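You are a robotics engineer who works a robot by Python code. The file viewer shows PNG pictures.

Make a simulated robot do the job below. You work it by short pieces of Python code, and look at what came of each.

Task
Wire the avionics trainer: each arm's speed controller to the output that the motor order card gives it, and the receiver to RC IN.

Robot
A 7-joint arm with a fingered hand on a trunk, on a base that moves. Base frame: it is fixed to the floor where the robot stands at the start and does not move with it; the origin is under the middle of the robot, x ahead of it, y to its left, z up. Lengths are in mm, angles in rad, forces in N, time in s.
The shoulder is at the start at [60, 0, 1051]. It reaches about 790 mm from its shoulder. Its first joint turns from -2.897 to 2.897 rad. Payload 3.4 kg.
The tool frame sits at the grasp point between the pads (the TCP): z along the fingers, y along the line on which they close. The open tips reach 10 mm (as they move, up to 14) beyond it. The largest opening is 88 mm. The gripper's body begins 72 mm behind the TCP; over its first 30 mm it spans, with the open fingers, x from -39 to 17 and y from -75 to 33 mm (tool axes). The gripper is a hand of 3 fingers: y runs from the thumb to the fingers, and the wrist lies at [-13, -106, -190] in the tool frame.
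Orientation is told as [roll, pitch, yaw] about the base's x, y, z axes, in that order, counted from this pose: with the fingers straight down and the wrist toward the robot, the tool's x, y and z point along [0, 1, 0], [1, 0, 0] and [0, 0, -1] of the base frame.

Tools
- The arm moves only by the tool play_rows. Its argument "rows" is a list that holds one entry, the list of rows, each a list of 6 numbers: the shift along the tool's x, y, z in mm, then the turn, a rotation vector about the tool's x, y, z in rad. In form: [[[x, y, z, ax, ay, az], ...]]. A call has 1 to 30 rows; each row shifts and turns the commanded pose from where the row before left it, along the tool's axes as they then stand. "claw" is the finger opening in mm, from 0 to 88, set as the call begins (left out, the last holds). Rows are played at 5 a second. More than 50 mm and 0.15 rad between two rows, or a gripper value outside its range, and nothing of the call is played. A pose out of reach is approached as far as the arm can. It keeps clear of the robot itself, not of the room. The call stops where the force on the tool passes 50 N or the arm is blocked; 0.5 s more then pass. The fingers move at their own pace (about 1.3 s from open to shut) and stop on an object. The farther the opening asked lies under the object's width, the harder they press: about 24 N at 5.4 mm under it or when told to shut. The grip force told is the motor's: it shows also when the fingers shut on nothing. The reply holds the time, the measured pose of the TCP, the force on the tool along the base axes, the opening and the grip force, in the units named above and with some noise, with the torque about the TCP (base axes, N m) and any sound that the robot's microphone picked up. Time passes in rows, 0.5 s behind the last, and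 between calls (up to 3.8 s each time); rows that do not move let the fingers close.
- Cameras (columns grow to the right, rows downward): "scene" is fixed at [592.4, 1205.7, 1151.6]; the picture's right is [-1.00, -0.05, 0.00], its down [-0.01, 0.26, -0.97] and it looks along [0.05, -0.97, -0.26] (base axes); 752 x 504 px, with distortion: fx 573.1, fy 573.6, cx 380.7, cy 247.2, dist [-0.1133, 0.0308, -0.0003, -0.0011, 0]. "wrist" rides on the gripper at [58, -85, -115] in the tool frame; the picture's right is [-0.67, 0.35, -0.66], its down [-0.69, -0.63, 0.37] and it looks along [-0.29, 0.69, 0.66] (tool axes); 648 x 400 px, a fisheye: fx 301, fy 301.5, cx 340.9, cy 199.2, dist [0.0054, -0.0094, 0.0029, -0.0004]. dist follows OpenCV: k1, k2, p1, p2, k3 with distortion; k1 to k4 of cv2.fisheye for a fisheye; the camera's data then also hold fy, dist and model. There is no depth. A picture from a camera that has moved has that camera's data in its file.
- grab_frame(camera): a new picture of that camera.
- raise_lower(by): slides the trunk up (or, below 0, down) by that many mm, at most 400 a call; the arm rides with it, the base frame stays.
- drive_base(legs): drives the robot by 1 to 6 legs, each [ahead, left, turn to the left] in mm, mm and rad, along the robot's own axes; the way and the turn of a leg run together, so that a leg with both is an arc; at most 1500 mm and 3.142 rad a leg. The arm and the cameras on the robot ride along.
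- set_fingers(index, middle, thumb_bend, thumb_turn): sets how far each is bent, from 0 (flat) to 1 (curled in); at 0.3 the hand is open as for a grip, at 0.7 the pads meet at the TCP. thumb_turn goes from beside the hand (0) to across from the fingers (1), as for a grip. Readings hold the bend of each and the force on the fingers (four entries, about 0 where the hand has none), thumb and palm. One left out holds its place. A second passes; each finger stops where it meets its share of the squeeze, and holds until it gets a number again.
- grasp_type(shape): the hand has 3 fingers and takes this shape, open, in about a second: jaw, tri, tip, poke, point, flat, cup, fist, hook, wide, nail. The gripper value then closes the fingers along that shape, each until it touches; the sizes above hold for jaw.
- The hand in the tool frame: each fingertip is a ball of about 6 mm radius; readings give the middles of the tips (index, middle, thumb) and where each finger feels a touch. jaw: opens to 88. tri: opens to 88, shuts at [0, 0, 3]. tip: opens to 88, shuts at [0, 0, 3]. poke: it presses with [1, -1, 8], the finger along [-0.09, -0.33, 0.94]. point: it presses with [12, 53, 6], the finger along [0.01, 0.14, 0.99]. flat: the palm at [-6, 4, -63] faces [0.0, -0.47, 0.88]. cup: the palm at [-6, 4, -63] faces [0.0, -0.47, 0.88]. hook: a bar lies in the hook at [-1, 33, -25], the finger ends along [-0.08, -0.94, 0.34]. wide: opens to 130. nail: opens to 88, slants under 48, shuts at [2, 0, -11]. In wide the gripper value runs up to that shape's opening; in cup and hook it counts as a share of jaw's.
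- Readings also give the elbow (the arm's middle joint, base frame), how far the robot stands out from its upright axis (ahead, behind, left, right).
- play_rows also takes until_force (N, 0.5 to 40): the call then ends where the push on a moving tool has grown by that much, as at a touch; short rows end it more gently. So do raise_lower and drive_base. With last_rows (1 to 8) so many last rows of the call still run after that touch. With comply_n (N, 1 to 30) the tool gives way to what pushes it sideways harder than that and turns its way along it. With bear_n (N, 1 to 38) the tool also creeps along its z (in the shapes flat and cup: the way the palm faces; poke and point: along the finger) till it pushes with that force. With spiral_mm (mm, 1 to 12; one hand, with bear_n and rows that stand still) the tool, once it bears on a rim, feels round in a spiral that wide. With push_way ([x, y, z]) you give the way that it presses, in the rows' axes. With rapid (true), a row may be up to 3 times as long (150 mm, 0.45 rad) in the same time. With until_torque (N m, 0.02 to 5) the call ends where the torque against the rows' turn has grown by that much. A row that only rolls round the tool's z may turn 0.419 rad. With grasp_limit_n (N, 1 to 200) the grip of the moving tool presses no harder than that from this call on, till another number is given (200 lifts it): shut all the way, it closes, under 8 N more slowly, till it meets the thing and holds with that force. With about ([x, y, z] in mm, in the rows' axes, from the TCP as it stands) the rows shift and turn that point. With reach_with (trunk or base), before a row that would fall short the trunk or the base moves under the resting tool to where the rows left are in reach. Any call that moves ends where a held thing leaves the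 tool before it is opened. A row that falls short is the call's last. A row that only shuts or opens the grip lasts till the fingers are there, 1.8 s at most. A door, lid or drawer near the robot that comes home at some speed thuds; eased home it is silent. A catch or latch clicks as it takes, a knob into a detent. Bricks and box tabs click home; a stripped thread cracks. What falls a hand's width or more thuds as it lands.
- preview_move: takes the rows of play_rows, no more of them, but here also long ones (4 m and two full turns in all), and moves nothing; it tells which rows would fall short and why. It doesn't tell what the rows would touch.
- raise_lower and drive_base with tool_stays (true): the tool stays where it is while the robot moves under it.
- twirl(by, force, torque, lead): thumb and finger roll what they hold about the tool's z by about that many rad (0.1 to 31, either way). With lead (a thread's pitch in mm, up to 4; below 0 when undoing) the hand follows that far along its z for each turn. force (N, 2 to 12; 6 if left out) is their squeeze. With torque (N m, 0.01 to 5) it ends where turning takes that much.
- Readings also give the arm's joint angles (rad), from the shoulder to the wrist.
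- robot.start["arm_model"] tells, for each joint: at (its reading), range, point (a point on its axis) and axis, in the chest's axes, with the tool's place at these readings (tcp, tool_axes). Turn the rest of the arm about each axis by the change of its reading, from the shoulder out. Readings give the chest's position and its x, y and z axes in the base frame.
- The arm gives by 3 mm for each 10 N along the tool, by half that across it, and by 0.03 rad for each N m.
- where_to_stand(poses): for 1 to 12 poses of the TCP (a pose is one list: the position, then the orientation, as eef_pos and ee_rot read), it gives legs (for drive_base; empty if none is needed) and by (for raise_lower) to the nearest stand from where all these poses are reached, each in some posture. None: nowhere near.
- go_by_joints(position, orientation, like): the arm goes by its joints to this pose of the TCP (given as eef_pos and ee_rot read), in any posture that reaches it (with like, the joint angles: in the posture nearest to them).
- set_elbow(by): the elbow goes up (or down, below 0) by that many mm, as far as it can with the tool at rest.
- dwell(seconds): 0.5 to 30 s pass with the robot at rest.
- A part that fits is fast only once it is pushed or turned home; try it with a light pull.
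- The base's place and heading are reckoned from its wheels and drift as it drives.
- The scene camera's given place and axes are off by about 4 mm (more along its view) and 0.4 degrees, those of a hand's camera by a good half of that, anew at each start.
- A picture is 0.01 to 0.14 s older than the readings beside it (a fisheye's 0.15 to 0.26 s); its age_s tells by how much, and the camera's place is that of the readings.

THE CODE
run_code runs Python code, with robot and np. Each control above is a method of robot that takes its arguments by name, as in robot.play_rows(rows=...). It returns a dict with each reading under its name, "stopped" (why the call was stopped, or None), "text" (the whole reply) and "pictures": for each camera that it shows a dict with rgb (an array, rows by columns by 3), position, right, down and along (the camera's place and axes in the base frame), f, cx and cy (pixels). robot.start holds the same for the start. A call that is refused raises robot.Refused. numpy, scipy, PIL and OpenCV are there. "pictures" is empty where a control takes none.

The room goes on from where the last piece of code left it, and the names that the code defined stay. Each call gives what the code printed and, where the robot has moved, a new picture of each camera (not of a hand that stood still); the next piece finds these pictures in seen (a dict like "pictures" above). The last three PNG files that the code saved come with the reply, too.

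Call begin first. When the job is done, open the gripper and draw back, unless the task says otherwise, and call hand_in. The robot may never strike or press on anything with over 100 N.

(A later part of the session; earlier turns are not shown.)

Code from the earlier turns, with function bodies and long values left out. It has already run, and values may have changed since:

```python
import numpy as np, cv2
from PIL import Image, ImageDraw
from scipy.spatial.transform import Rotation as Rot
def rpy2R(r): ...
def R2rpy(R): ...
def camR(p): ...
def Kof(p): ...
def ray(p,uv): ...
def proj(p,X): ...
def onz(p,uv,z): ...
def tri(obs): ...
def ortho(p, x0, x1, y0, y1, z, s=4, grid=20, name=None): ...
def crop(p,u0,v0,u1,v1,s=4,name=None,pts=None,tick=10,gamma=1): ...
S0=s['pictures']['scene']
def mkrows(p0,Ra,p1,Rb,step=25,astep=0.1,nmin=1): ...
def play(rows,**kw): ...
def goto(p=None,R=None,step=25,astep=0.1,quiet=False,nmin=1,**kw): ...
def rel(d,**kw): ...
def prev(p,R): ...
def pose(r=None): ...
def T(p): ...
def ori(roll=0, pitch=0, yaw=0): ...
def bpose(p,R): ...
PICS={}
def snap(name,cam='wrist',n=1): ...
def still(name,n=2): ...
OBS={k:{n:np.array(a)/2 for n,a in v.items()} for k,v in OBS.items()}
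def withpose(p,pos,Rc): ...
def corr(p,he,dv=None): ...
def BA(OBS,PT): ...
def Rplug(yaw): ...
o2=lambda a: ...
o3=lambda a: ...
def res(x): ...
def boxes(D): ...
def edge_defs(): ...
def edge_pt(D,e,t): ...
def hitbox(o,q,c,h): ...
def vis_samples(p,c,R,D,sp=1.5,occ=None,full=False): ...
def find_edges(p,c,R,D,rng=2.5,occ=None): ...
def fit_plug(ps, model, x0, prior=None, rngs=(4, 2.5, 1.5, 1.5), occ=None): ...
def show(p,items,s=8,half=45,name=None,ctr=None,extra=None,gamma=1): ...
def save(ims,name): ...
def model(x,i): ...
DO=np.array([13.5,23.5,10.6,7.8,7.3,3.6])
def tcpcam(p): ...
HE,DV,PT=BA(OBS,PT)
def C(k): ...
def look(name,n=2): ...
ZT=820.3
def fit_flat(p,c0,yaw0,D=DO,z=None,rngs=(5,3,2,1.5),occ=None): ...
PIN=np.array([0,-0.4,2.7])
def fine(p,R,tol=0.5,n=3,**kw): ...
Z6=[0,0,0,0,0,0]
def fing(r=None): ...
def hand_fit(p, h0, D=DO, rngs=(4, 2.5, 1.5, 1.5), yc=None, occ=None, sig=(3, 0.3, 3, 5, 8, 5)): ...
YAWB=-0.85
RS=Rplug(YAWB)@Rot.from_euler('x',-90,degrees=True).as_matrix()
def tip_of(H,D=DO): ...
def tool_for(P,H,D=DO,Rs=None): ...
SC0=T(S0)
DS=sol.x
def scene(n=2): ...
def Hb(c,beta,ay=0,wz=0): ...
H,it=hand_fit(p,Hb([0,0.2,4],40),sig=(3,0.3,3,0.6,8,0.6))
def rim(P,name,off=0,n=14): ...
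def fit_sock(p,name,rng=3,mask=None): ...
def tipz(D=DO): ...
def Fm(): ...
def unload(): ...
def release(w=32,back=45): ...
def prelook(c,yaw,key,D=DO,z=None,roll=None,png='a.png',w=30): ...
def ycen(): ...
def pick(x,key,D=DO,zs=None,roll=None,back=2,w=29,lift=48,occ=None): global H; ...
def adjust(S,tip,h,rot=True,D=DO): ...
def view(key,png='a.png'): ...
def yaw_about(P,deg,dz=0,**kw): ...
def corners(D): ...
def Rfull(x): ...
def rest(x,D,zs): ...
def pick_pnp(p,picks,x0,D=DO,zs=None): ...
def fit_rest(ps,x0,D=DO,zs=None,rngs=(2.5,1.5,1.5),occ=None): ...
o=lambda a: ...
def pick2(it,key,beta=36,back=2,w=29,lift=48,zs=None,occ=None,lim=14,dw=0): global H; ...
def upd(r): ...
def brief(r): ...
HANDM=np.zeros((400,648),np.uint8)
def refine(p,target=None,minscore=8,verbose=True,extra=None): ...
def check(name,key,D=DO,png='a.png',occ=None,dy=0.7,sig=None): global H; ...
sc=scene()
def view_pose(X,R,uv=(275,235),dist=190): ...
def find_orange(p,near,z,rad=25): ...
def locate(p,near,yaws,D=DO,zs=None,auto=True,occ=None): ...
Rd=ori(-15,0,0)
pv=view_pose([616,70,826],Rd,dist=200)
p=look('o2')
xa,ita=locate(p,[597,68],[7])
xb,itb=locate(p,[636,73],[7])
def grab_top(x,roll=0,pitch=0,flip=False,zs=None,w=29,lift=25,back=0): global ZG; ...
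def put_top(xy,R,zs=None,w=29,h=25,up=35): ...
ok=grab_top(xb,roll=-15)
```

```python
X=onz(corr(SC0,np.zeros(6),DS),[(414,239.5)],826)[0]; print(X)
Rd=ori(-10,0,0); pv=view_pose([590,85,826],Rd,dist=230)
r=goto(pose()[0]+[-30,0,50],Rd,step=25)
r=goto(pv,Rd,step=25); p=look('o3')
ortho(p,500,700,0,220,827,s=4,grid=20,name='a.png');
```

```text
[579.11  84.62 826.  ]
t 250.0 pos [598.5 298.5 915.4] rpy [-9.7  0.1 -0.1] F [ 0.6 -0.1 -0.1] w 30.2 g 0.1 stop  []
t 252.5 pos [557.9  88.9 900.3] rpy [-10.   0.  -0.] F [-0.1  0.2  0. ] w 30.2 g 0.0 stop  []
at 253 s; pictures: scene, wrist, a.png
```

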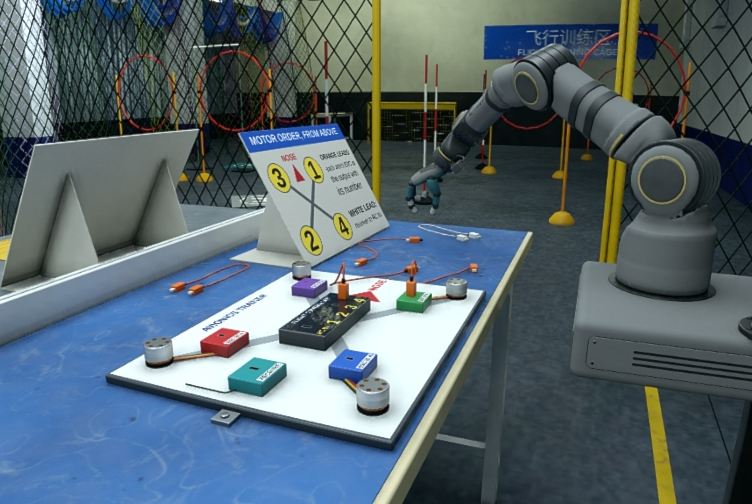

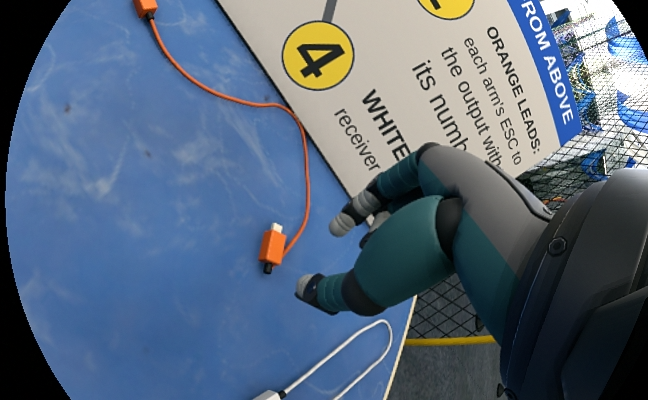

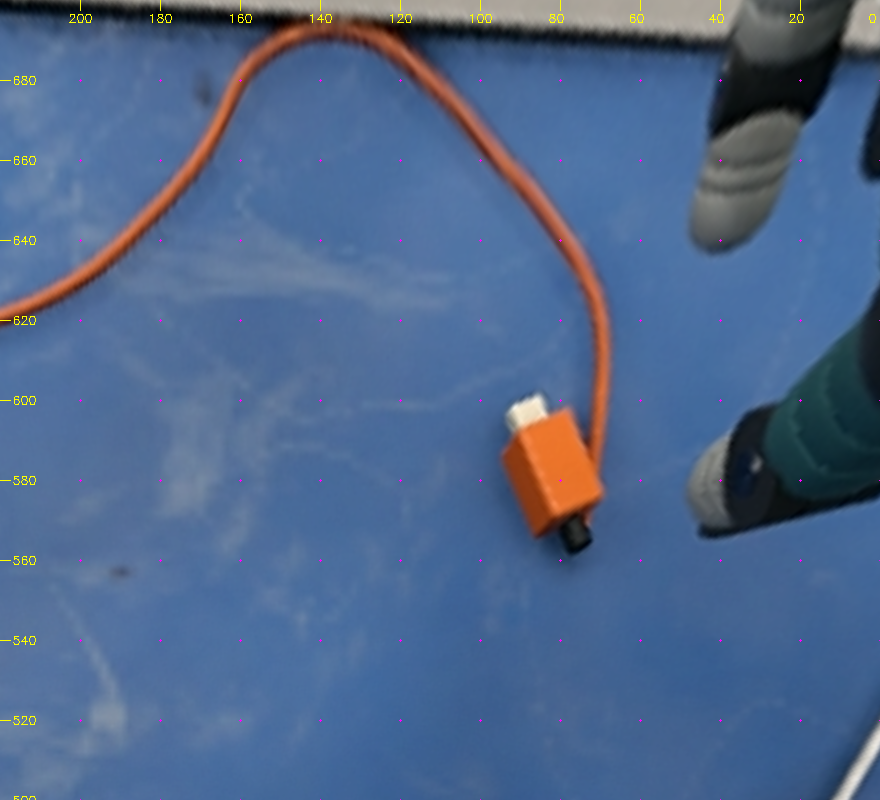

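```python
p3=p
for rl in (0.1,90):
    x,q,it=fit_rest([p3],[582,82,-68,0.1,rl],rngs=(4,3,2,1.5)); print(x,q)
Rg=ori(54,0,-68); pv=view_pose([582,82,826],Rg,uv=(295,235),dist=205); print(pv,prev(pv,Rg))
r=goto(pv+[0,0,30],Rg,step=25); r=goto(pv,Rg); p=look('o4')
ims=[]
for rl in (0.1,90):
    x,q,it=fit_rest([p],[582,82,-68,0.1,rl],rngs=(4,3,2,1.5)); print(x,q); ims.append(show(p,[it]))
save(ims,'a.png')
```

```text
[581.94  81.72 -67.54  -0.43  -1.46] (100, 0.12)
[580.19  83.67 -69.15   3.    81.63] (88, 0.51)
[534.9   92.02 848.57] every row is in reach
fingertips at the last pose, as now bent (base frame): [[540.0, -95.0, 847.0], [499.0, -74.0, 866.0], [536.0, -52.0, 846.0]]
t 256.7 pos [532.5  93.2 878.4] rpy [ 53.9  -0.1 -67.9] F [-0.2 -0.1 -0.5] w 30.2 g 0.0 stop  []
t 257.7 pos [535.4  91.9 848.6] rpy [ 53.9  -0.2 -67.9] F [0.  0.2 0.4] w 30.2 g 0.0 stop  []
[579.39  80.8  -68.4   -0.63  -2.1 ] (101, 0.19)
[576.4   82.61 -71.88  -7.13 103.72] (76, 0.33)
at 258 s; pictures: scene, wrist, a.png
```

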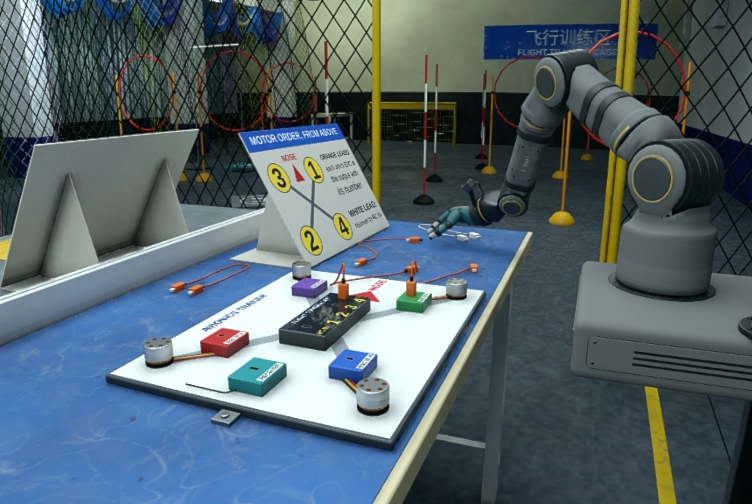

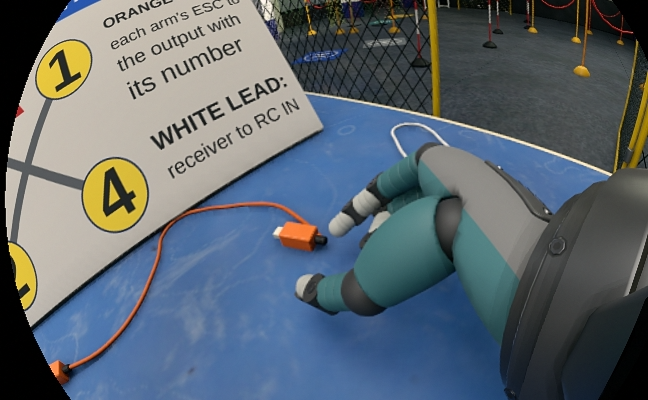

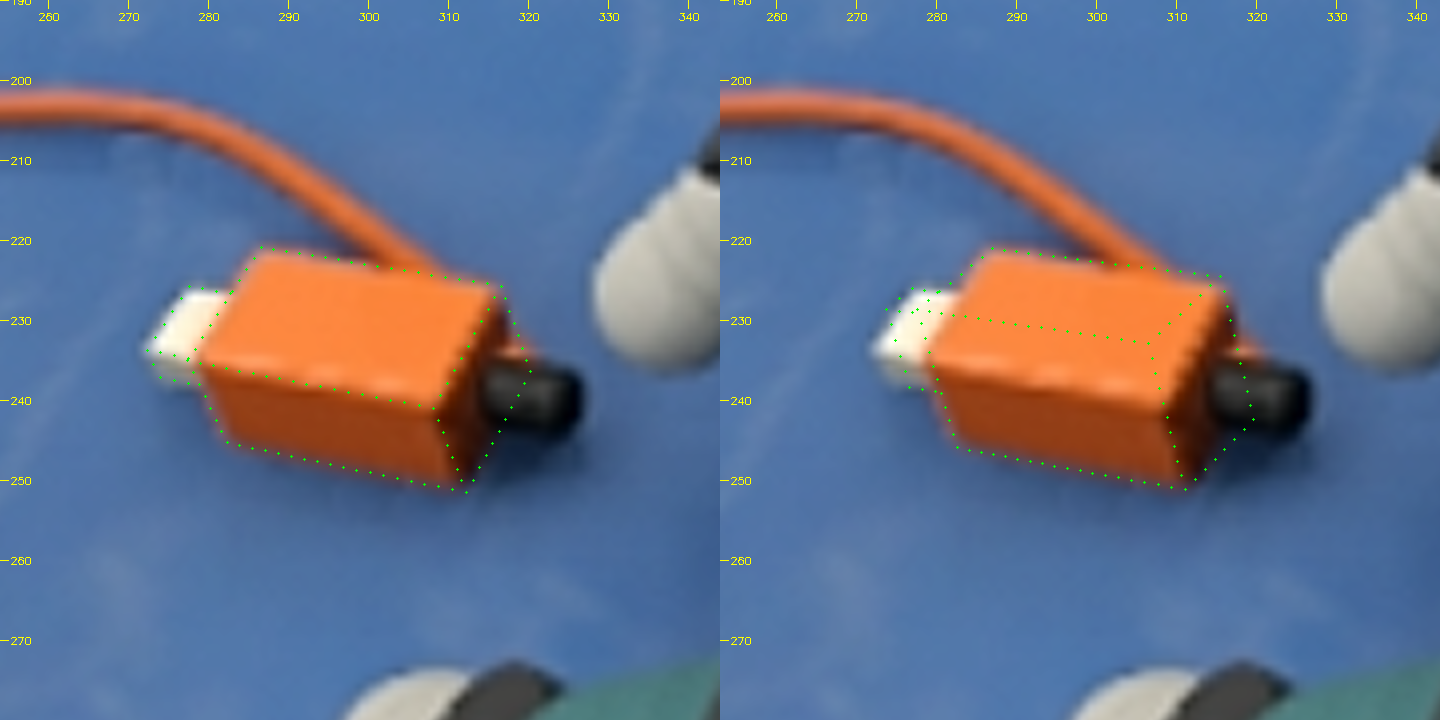

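```python
it=(np.array([580.2,81.1,ZT+5.4]),Rplug(-68),DO)
pick2(it,'i1',beta=38,w=28,lim=19)
```

```text
grasp pose [576.52  79.18 828.6 ] [ 52.  -0. -68.]
t 261.4 pos [576.4  78.6 836.5] rpy [ 52.1   0.1 -68.1] F [-0.3 -0.1  0. ] w 29.4 g 0.1 stop  []
t 263.9 pos [576.6  79.  828.5] rpy [ 52.1   0.1 -67.6] F [0.1 0.7 2.4] w 29.4 g 0.0 stop  []
tips [[0.5, 20.1, 3.6], [-7.6, -2.9, -40.0], [0.0, -21.4, 1.6]] ff [0.9, 0.1, 0.0, 0.1, 1.1, 0.0] touch [[-3.2, 20.8, 9.3], None, [-3.5, -22.9, 8.8]] M [0.01, 0.0, 0.05]
t 265.2 pos [574.8  79.4 828.1] rpy [ 51.9  -0.1 -67.7] F [-1.4  0.6  3.9] w 9.4 g 16.5 stop  []
tips [[0.1, 9.0, 3.8], [-7.6, -2.9, -40.0], [1.1, -14.0, 3.0]] ff [1.2, 0.0, 0.0, 0.0, 3.9, 0.1] touch [[0.0, 6.7, 4.1], None, [-2.4, -13.3, 7.2]] M [0.04, 0.01, 0.05]
t 267.0 pos [575.8  80.4 875.1] rpy [ 51.9  -0.1 -67.7] F [-0.7  0.5 -0.3] w 7.0 g 8.0 stop  []
tips [[0.1, 9.0, 3.8], [-6.7, -2.7, -49.9], [-0.1, -11.5, 3.5]] ff [8.5, 0.0, 0.0, 0.0, 8.5, 0.0] touch [[0.4, 6.3, 4.0], None, [0.4, -8.3, 3.2]] M [0.02, -0.03, -0.03]
hand fit [-2.55  0.   -1.06 -0.04 -1.06 -0.24] (57, 0.2) c [-0.93  0.4   4.89] beta 36.9 a_y -0.1 w [ 0.  1. -0.] tip [10.52  0.36 20.12]
at 268 s; pictures: scene, wrist, a.png
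```

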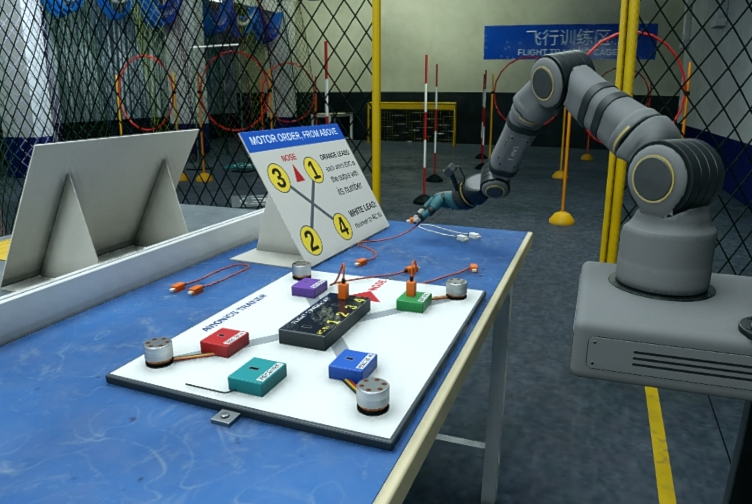

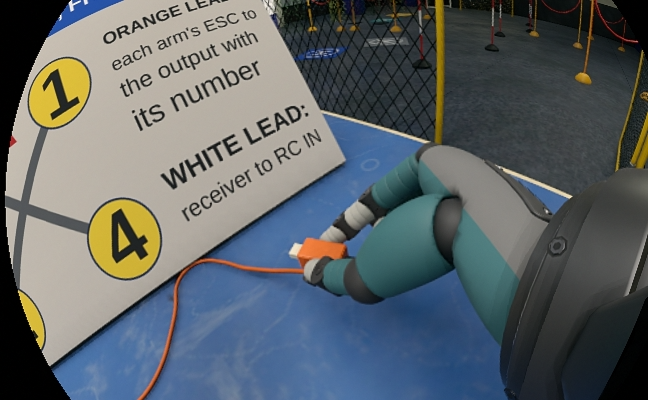

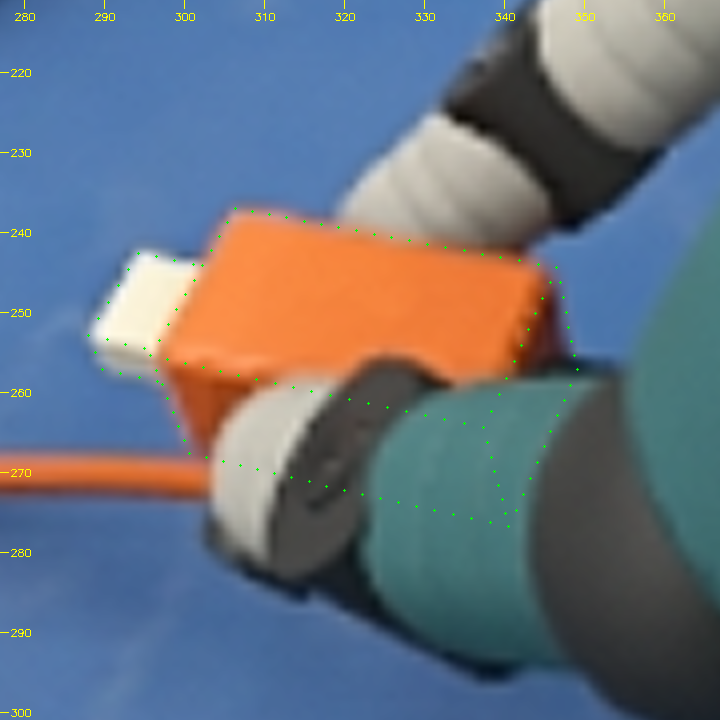

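```python
r=goto([570,150,930],ori(45,0,-45),step=15,astep=0.08)
r=goto([575,330,950],ori(20,0,-10),step=15,astep=0.08)
pt_,Rt=tool_for(PT['purple']+[0,0,20],H)
r=goto(pt_+[-15,-30,55],Rt,step=15,astep=0.08)
r=goto(pt_+[0,0,25],Rt,step=8)
r=goto(pt_,Rt,step=8,until_force=4); fing()
S,tip=check('purple','i2',dy=-0.1)
```

```text
t 269.4 pos [573.  149.7 931.9] rpy [ 45.    0.  -45.2] F [0.3 0.7 0.1] w 7.3 g 8.0 stop  []
t 272.7 pos [571.4 330.3 947.6] rpy [20.1  0.2 -9.8] F [-0.7  0.7 -0.6] w 7.2 g 8.2 stop  []
t 276.6 pos [620.9 492.9 947.4] rpy [-37.2  -0.3  -1.3] F [ 0.2 -0.5  0.2] w 7.2 g 8.5 stop  []
t 278.4 pos [634.7 523.4 919.3] rpy [-36.8  -0.1  -1. ] F [ 0.3 -0.7 -0.5] w 7.2 g 8.5 stop  []
t 279.9 pos [635.8 524.  890.8] rpy [-36.8  -0.1  -1. ] F [-0.1  0.4 -0.2] w 7.2 g 8.9 stop  []
tips [[1.2, 8.6, 4.3], [-6.7, -2.7, -49.9], [0.3, -12.0, 3.3]] ff [9.1, 0.1, 0.0, 0.1, 9.1, 0.0] touch [[0.3, 6.1, 2.9], None, [-0.4, -8.6, 3.8]] M [-0.02, 0.02, 0.03]
refine [('purple', np.float64(37.1))] d [-0.01 -0.43  0.57] [-0.01  0.   -0.  ] res [0.1 0. ]
hand fit [-0.22  0.    1.3  -0.04 -1.52  0.04] (55, 0.34) c [-0.03 -1.25  3.94] beta 35.4 a_y 0.1 w [-0.  1. -0.] tip [11.01 -1.23 19.47]
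yc -1.25 TIP-SOCKET [-1.55  1.11 18.82] rot err [-1.43 -0.15  0.09]
at 281 s; pictures: scene, wrist, a.png
```

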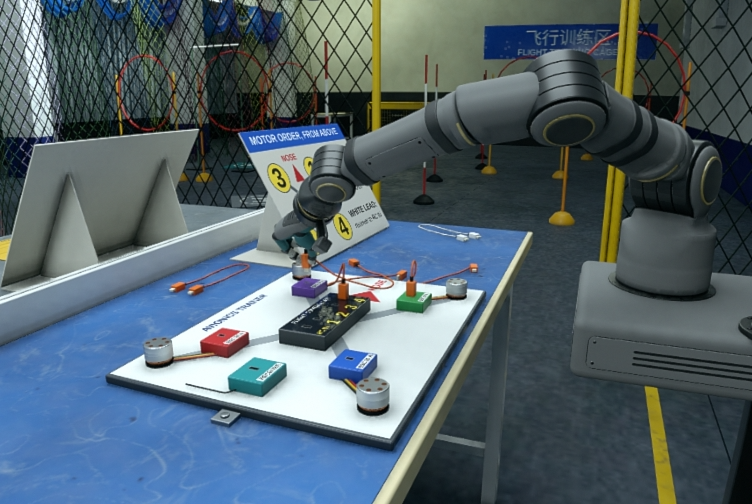

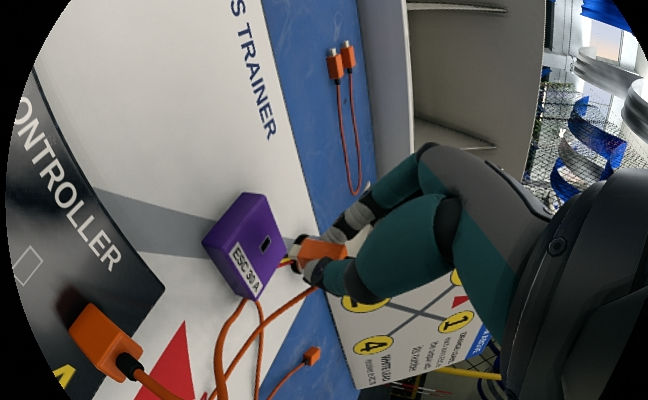

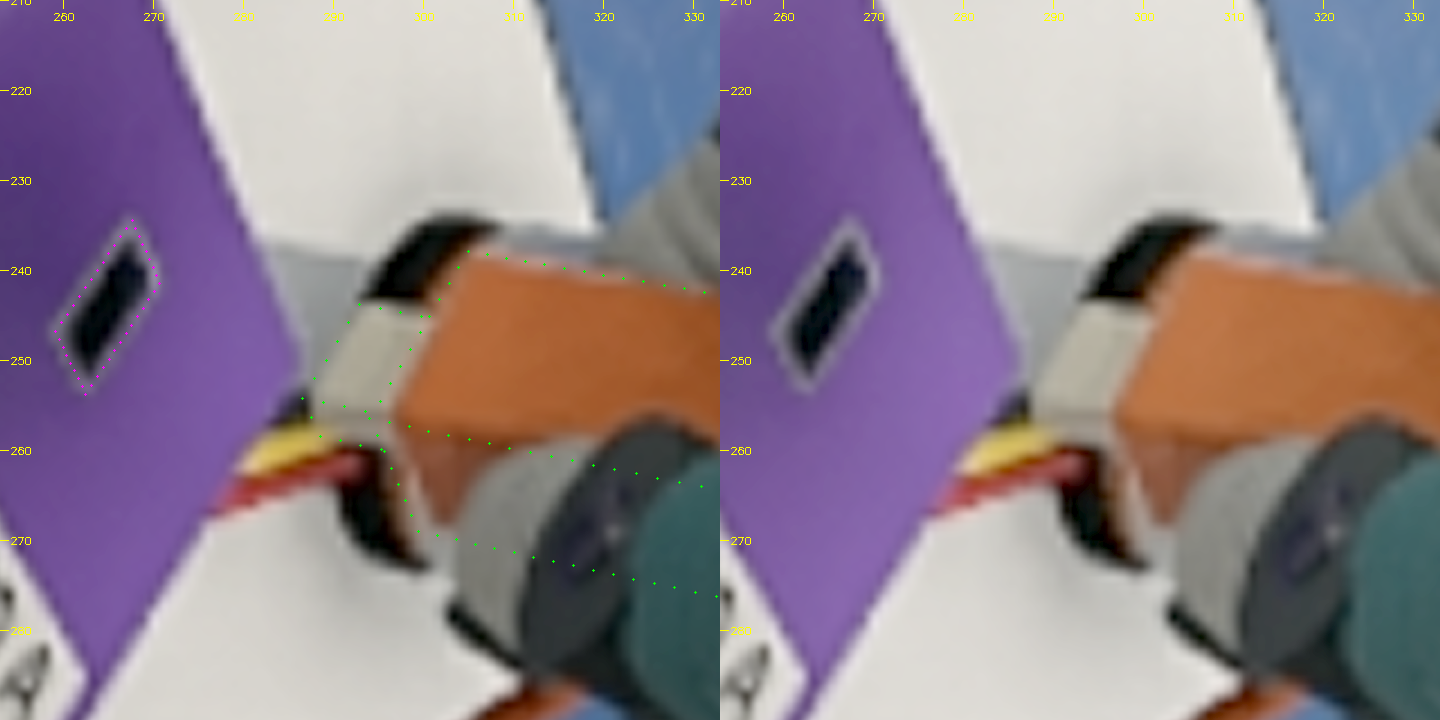

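```python
ZB=832.6
LM=[]
for n in ['green','purple','red','blue','recv']:
    for dv in(-11,11): LM.append((n+'L%d'%dv,PT[n]+Rplug(YAWB)@[-19.5,dv,0]))
for n in ['RC','s1','s2','s3','s4']:
    LM.append((n+'d',PT[n]+[-24,0,0])); LM.append((n+'t',PT[n]+[24,0,0]))
for v in range(560,760,30): LM.append(('txt%d'%v,np.array([703,v,ZB])))
for n in 'ABC': LM.append((n,PT[n].copy()))
LM+=[('NO',np.array([538,458,ZB])),('SE',np.array([538,428,ZB]))]
def patch(p,X,h,s=3):
    g=np.arange(-h*s,h*s+1)/s; a,b=np.meshgrid(g,g,indexing='ij')
    P=np.stack([X[0]+a,X[1]+b,0*a+X[2]],-1).reshape(-1,3); m=proj(p,P).reshape(len(g),len(g),2).astype(np.float32)
    ii=m.round().astype(int).reshape(-1,2)
    if ii[:,0].min()<8 or ii[:,0].max()>645 or ii[:,1].min()<1 or ii[:,1].max()>398: return None
    if np.hypot(ii[:,0]-341,ii[:,1]-199).max()>325 or HANDM[ii[:,1],ii[:,0]].any(): return None
    return cv2.GaussianBlur(cv2.remap(p['rgb'].astype(np.float32).mean(2),m[...,0],m[...,1],cv2.INTER_CUBIC),(0,0),1.6)
REF={}
for n,X in LM:
    best=None
    for k in OBS:
        q=C(k); t=patch(q,X,8)
        if t is None or t.std()<10: continue
        d=q['position']-X; sc_=d[2]/np.linalg.norm(d)**3
        if best is None or sc_>best[0]: best=(sc_,k,t)
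    if best: REF[n]=(X,best[2],best[1])
print({n:v[2] for n,v in REF.items()})
def marks(p,rng=4,maxd=270,thr=0.8):
    out=[]
    for n,(X,t,_) in REF.items():
        if np.linalg.norm(X-p['position'])>maxd: continue
        im=patch(p,X,8+rng)
        if im is None: continue
        m=cv2.matchTemplate(im,t,cv2.TM_CCOEFF_NORMED); i,j=np.unravel_index(m.argmax(),m.shape)
        if m[i,j]<thr or i in(0,m.shape[0]-1) or j in(0,m.shape[1]-1): continue
        di=0.5*(m[i-1,j]-m[i+1,j])/(m[i-1,j]-2*m[i,j]+m[i+1,j]); dj=0.5*(m[i,j-1]-m[i,j+1])/(m[i,j-1]-2*m[i,j]+m[i,j+1])
        out.append((n,X,proj(p,X+[(i+di)/3-rng,(j+dj)/3-rng,0])[0],round(float(m[i,j]),2)))
    return out
refine0=refine
def refine(p,target=None,verbose=False):
    ex=marks(p); q,d=refine0(p,target,verbose=verbose,extra=ex)
    if not verbose: print('refine marks',len(ex),'d',d[:3],np.degrees(d[3:]))
    return q,d
for k,t in [('h10','s4'),('g4',None),('i2','purple')]: refine(C(k),t,verbose=True)
```

```text
{'greenL-11': 'v8', 'greenL11': 'v8', 'purpleL-11': 'v6', 'purpleL11': 'v6', 'redL-11': 'v6', 'redL11': 'v6', 'blueL-11': 'v3', 'blueL11': 'v3', 'recvL-11': 'v3', 'recvL11': 'v3', 'RCd': 'v7', 'RCt': 'v7', 's1d': 'v7', 's1t': 'v7', 's2d': 'v7', 's2t': 'v6', 's3d': 'v4', 's3t': 'v6', 's4d': 'v4', 's4t': 'v5', 'txt560': 'v9', 'txt590': 'v6', 'txt620': 'v6', 'txt650': 'v6', 'txt680': 'v9', 'txt710': 'v9', 'A': 'v8', 'B': 'v8', 'C': 'v5', 'NO': 'v5', 'SE': 'v5'}
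refine [('RC', np.float64(141.6)), ('s1', np.float64(118.7)), ('s2', np.float64(84.1)), ('s3', np.float64(66.6)), ('RCd', 0.8), ('s1d', 0.84), ('s2d', 0.97), ('s3d', 0.99), ('s4d', 0.81), ('B', 0.99), ('C', 0.97)] d [-1.19 -0.59  0.12] [-0.04  0.11 -0.1 ] res [-0.1  0.5 -0.4  0.2  0.  -0.2 -0.2 -0.   0.2 -0.5 -0.2  0.   0.1 -0.6  0.8  0.3  0.2  0.2  0.  -0.2 -0.3  0.3]
refine [('s3', np.float64(44.0)), ('greenL-11', 0.9), ('greenL11', 0.88), ('s3d', 0.89), ('A', 0.97), ('B', 0.99), ('C', 0.93)] d [-0.86  0.73 -0.29] [ 0.02 -0.01 -0.17] res [-0.2 -0.2 -0.1 -0.1 -0.1 -0.   0.5 -0.1 -0.   0.1  0.2  0.2 -0.1  0.4]
refine [('purple', np.float64(37.1)), ('purpleL-11', 0.96), ('purpleL11', 0.96), ('s4t', 0.81), ('txt560', 0.99), ('txt590', 0.99), ('txt620', 0.98), ('A', 0.98)] d [-0.06 -0.41  0.74] [0.09 0.03 0.1 ] res [-0.1  0.  -0.3  0.2 -0.3 -0.   0.6  0.   0.2  0.2  0.  -0.2 -0.1 -0.3  0.1  0. ]
at 281 s; pictures: none, as the robot has not moved
```

```python
adjust(S,tip,3.5,rot=False)
S,tip=check('purple','i3',dy=-0.1,png='a.png')
adjust(S,tip,1.5,rot=False)
S,tip=check('purple','i4',dy=-0.1,png='b.png'); fing()
```

```text
t 282.3 pos [637.3 520.3 876.5] rpy [-36.8  -0.1  -0.8] F [ 0.2 -0.   0.7] w 7.2 g 8.7 stop  []
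refine marks 7 d [0.18 1.62 0.01] [0.08 0.02 0.09]
hand fit [-0.18  0.   -0.7   0.02  0.93 -0.18] (52, 0.2) c [-0.45 -0.9   3.71] beta 36.4 a_y -0.1 w [0. 1. 0.] tip [10.84 -0.94 19.06]
yc -0.9 TIP-SOCKET [ 0.38 -0.22  4.28] rot err [-0.4   0.04  0.32]
t 284.2 pos [637.7 521.2 873.2] rpy [-36.8  -0.1  -0.8] F [ 0.  -0.4 -0.1] w 7.2 g 8.9 stop  []
refine marks 6 d [-0.73  0.67  0.7 ] [-0.02 -0.    0.02]
hand fit [-0.03  0.    0.26 -0.02 -0.52  0.  ] (54, 0.23) c [-0.29 -1.17  3.6 ] beta 35.8 a_y 0.0 w [-0.  1. -0.] tip [10.86 -1.17 19.05]
yc -1.17 TIP-SOCKET [-0.3  -0.3   1.57] rot err [-1.02 -0.13  0.13]
tips [[1.2, 8.6, 4.3], [-6.7, -2.7, -49.9], [0.3, -12.0, 3.3]] ff [9.2, 0.1, 0.0, 0.0, 9.3, 0.0] touch [[0.3, 5.7, 2.6], None, [-0.1, -8.2, 2.9]] M [-0.03, -0.02, -0.01]
at 285 s; pictures: scene, wrist, a.png, b.png
```

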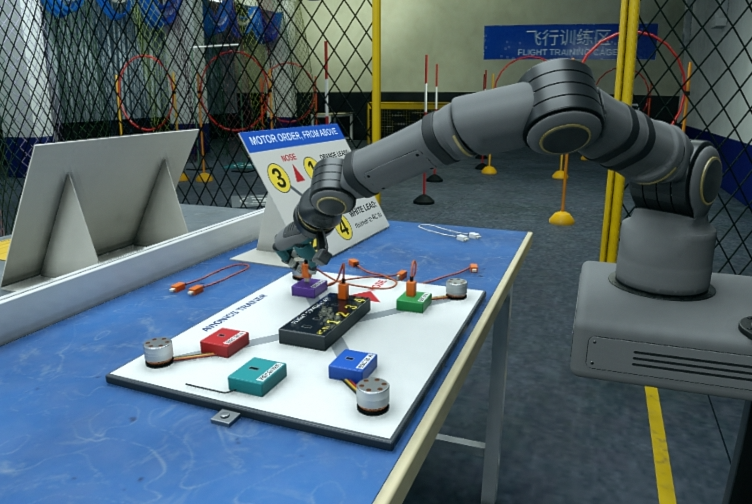

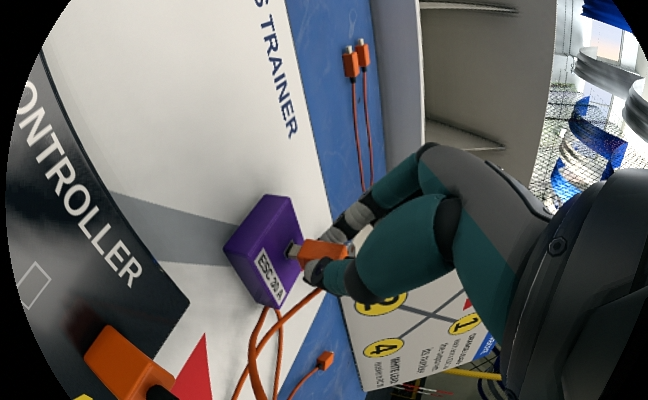

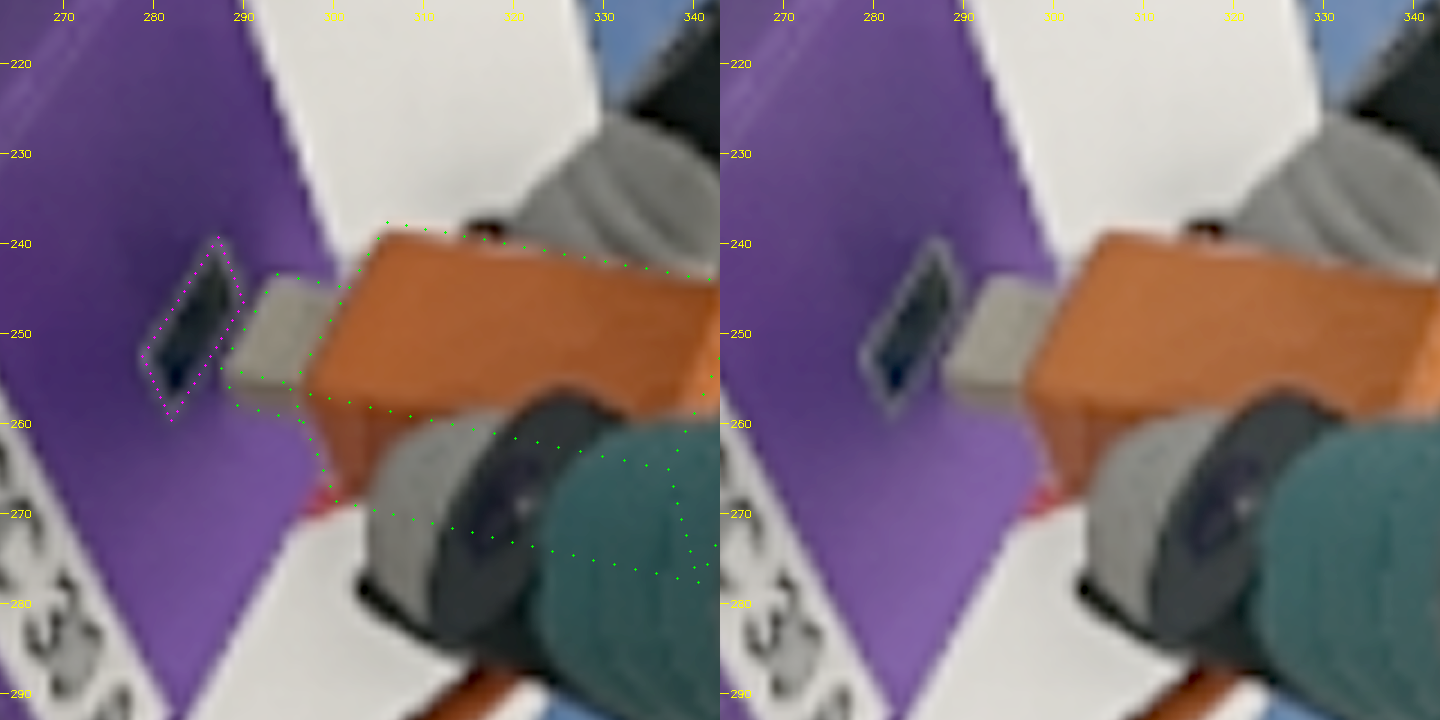

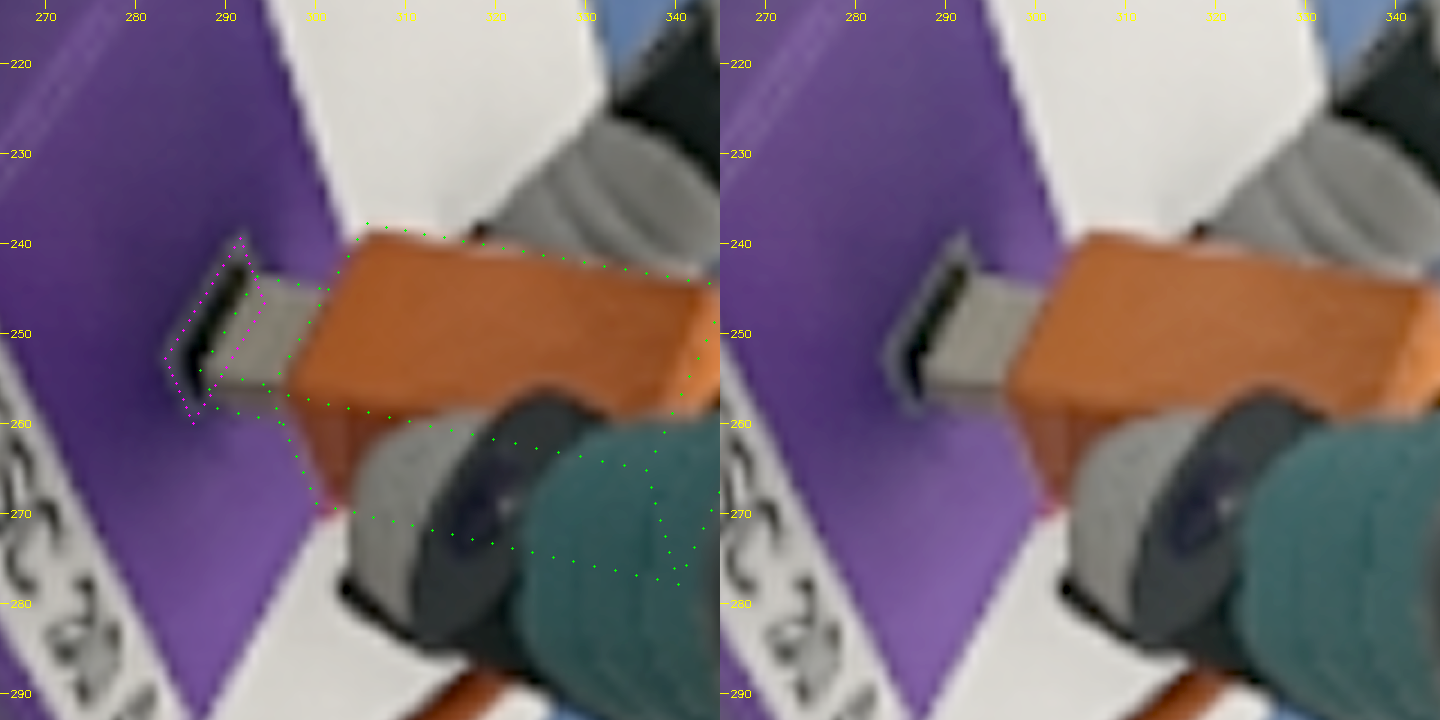

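```python
r=rel([0.3,0.3,0],quiet=True)
r=rel([0,0,-8],step=0.5,until_force=3); fing()
S,tip=check('purple','i5',dy=-0.1,png='a.png'); print(Fm())
```

```text
t 288.1 pos [637.  523.6 869.9] rpy [-36.8  -0.2  -0.8] F [-0.6  0.6  2.2] w 7.3 g 14.4 stop stopped in row 10: the force on the tool changed by as much  []
tips [[-0.2, 9.2, 3.1], [-6.7, -2.7, -49.9], [-1.8, -11.8, 1.9]] ff [14.1, 0.0, 0.1, 0.1, 14.3, 0.0] touch [[-0.4, 6.2, 2.7], None, [-1.6, -7.8, 2.6]] M [-0.01, 0.03, -0.01]
refine marks 6 d [ 0.56  0.23 -0.22] [-0.01  0.05 -0.02]
hand fit [-0.38  0.   -1.03 -0.05 -2.98  0.08] (49, 0.2) c [-0.52 -1.4   2.27] beta 32.9 a_y 0.1 w [-0.  1. -0.] tip [ 9.82 -1.37 18.27]
yc -1.4 TIP-SOCKET [-0.14  0.06 -0.2 ] rot err [-4.   -0.1   0.04]
[-0.61  0.77  0.87]
at 290 s; pictures: scene, wrist, a.png
```

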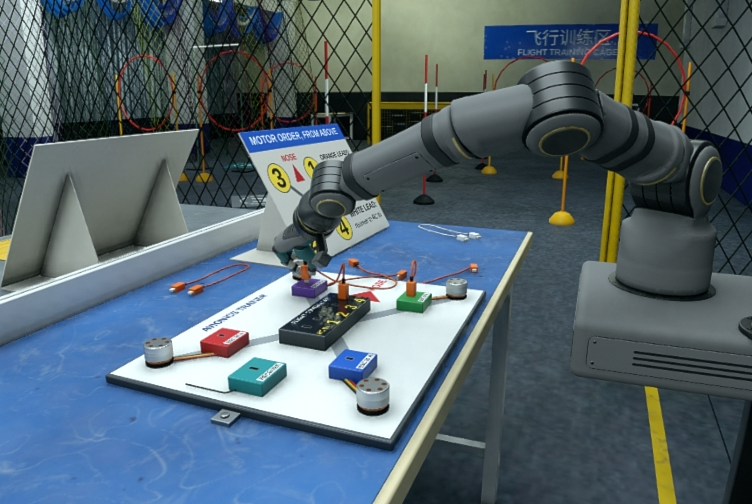

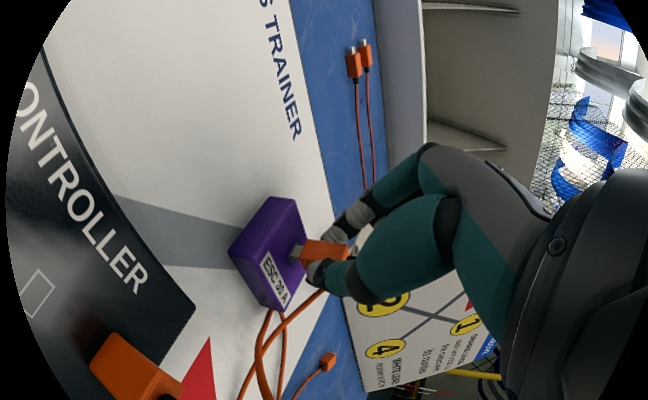

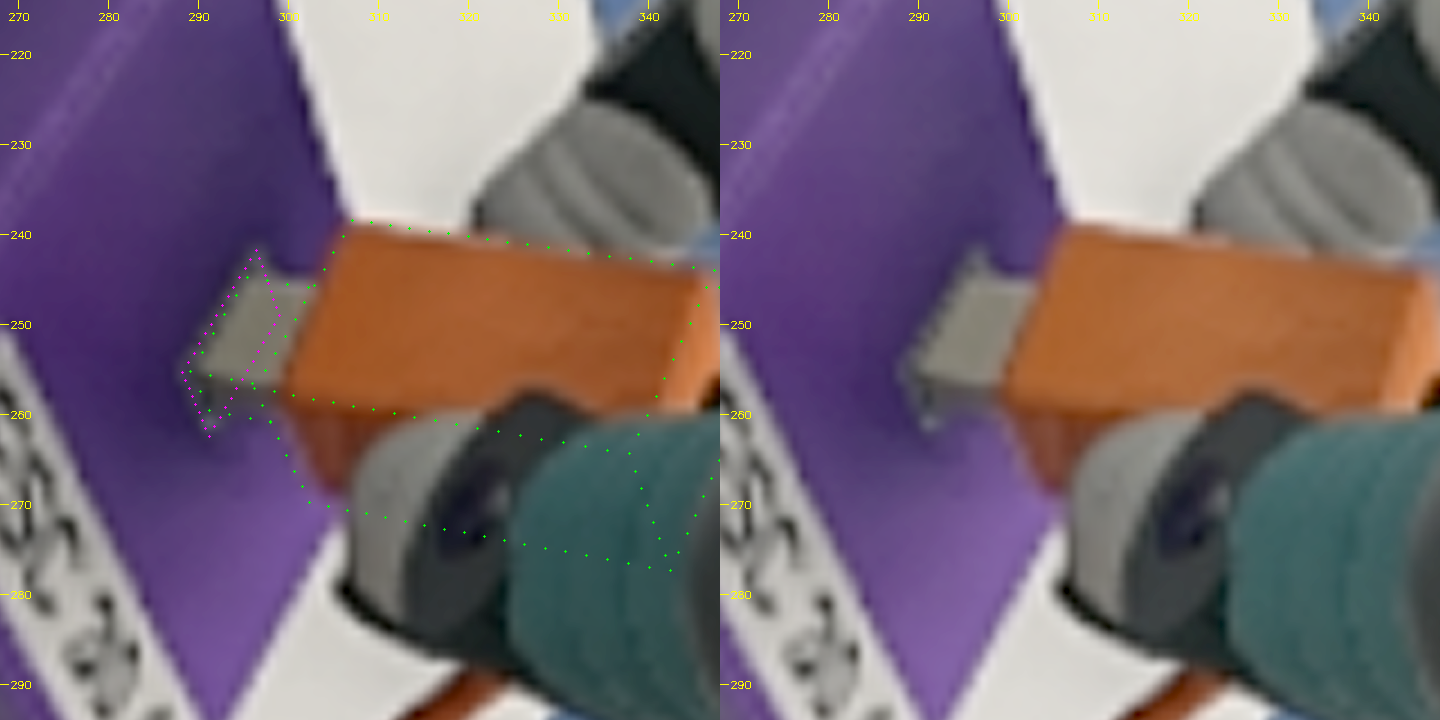

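```python
r=rel([0,-1.2,-1],nmin=2,quiet=True)
r=rel([0,-0.8,-8],step=0.6,until_force=8); fing()
S,tip=check('purple','i6',dy=-0.1,png='a.png'); print(Fm())
```

```text
t 293.4 pos [638.3 522.2 868.9] rpy [-36.8  -0.2  -0.9] F [-0.4  0.3  3. ] w 6.5 g 18.9 stop stopped in row 14: the force on the tool changed by as much  []
tips [[0.6, 10.9, 3.9], [-6.7, -2.7, -49.9], [-3.1, -9.7, 1.8]] ff [19.3, 0.0, 0.1, 0.0, 20.2, 0.1] touch [[-0.1, 6.7, 4.0], None, [-1.9, -6.1, 2.2]] M [0.03, 0.04, 0.01]
refine marks 7 d [-0.08  0.61  0.75] [-0.03  0.14 -0.01]
hand fit [ 0.08  0.   -1.56 -0.02 -2.17 -0.11] (47, 0.26) c [-1.27 -0.17  2.38] beta 30.7 a_y -0.0 w [ 0.  1. -0.] tip [ 8.45 -0.19 18.76]
yc -0.17 TIP-SOCKET [ 1.33 -1.91 -1.4 ] rot err [-6.13  0.04  0.18]
[0.8  0.36 4.39]
at 295 s; pictures: scene, wrist, a.png
```

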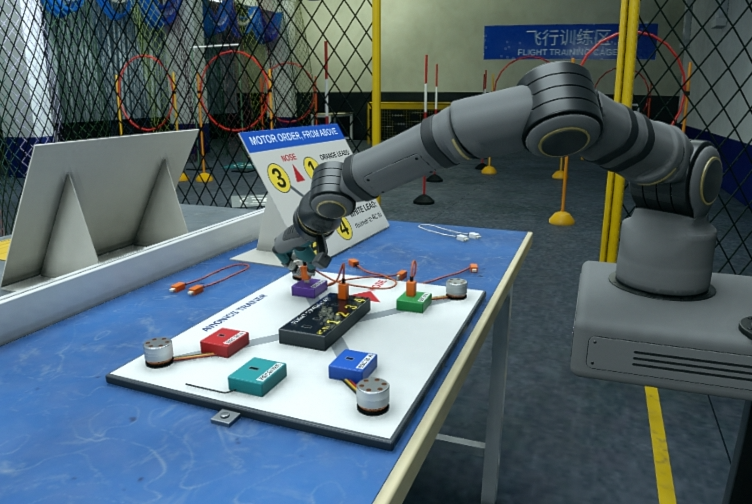

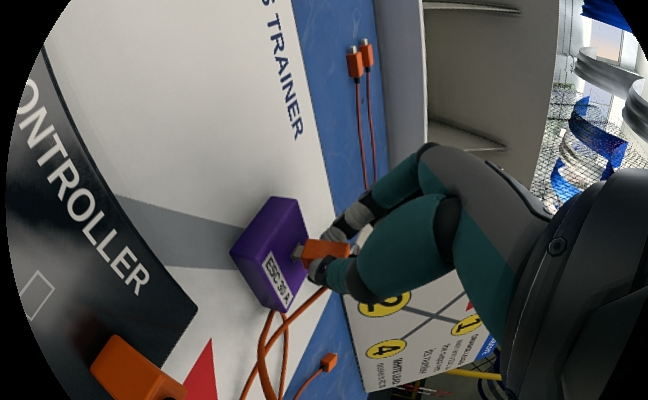

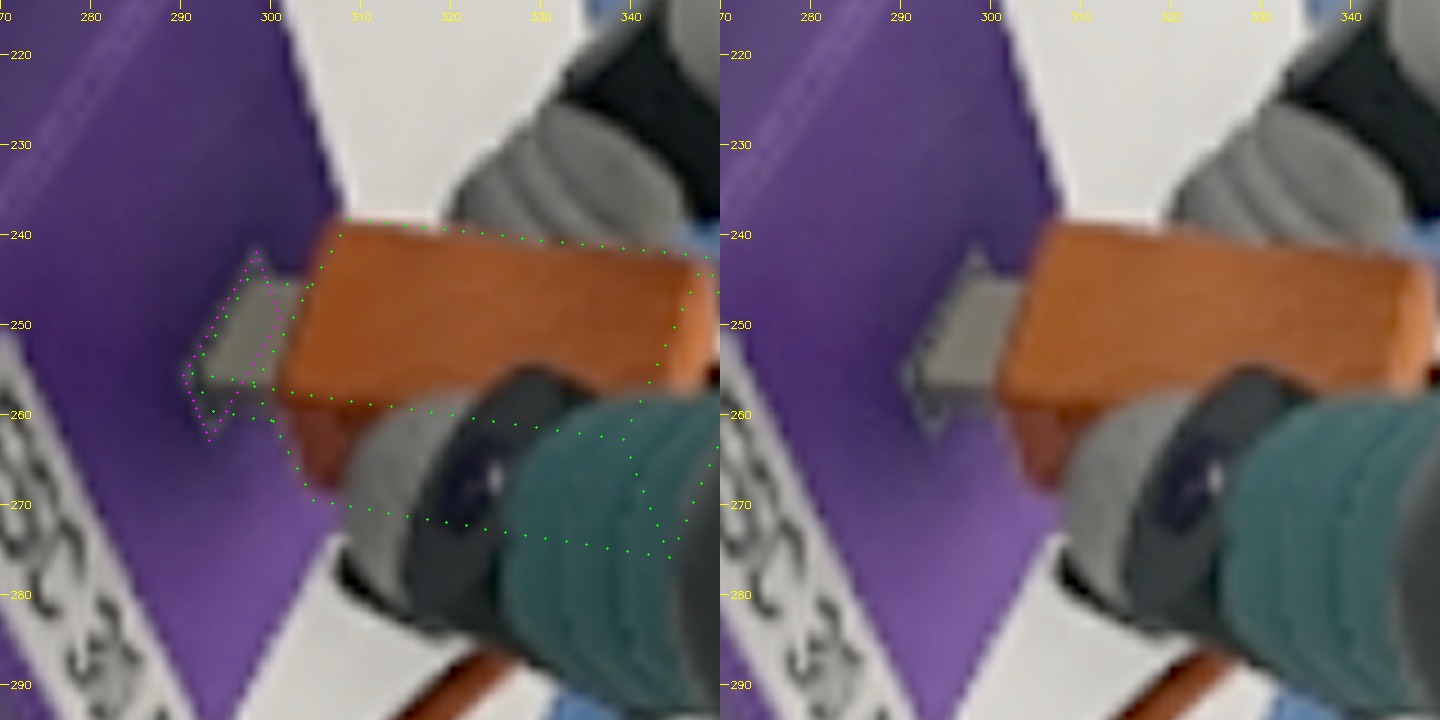

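```python
p,_=refine(C('i6')); 
h,it=hand_fit(p,H,sig=(3,0.1,3,1,8,20)); print(np.degrees(Rot.from_matrix(p['R']@h[1]@RS.T).as_rotvec())); im=show(p,[it],gamma=0.7)
r=rel([0,0,4.5],nmin=3); fing()
SIG2=(3,0.03,3,0.7,8,12)
S,tip=check('purple','i7',dy=-0.1,png='a.png',sig=SIG2); fing()
Image.fromarray(im).save('b.png')
```

```text
refine marks 7 d [-0.08  0.61  0.75] [-0.03  0.14 -0.01]
hand fit [ 0.    0.   -0.08 -0.21  0.37 -1.36] (47, 0.23) c [-1.27 -0.17  2.3 ] beta 31.0 a_y -0.6 w [ 0.03  1.   -0.  ] tip [ 8.55 -0.36 18.62]
[-5.76  0.62  1.43]
t 296.2 pos [638.1 520.9 869.8] rpy [-36.8  -0.2  -0.8] F [-1.2  0.6 -1.3] w 7.3 g 8.7 stop  []
tips [[0.7, 9.0, 4.1], [-6.7, -2.7, -49.9], [0.8, -11.9, 2.3]] ff [7.9, 0.0, 0.0, 0.0, 8.9, 0.0] touch [[1.0, 6.3, 3.0], None, [0.9, -7.9, 2.7]] M [0.02, 0.02, 0.0]
refine marks 7 d [-0.63 -0.8   0.66] [-0.02  0.23 -0.01]
hand fit [ 0.31 -0.    2.16  0.05  8.56  1.31] (53, 0.27) c [-0.33 -1.1   3.28] beta 39.2 a_y 0.7 w [-0.02  1.    0.  ] tip [11.72 -0.86 18.03]
yc -1.1 TIP-SOCKET [ 0.31  0.44 -0.07] rot err [ 2.42 -0.72 -1.02]
tips [[1.9, 8.9, 2.5], [-6.7, -2.7, -49.9], [-0.7, -12.1, 3.1]] ff [8.8, 0.0, 0.0, 0.0, 8.8, 0.0] touch [[2.4, 5.9, 3.4], None, [0.9, -8.1, 3.3]] M [-0.03, -0.01, 0.02]
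at 297 s; pictures: scene, wrist, a.png, b.png
```

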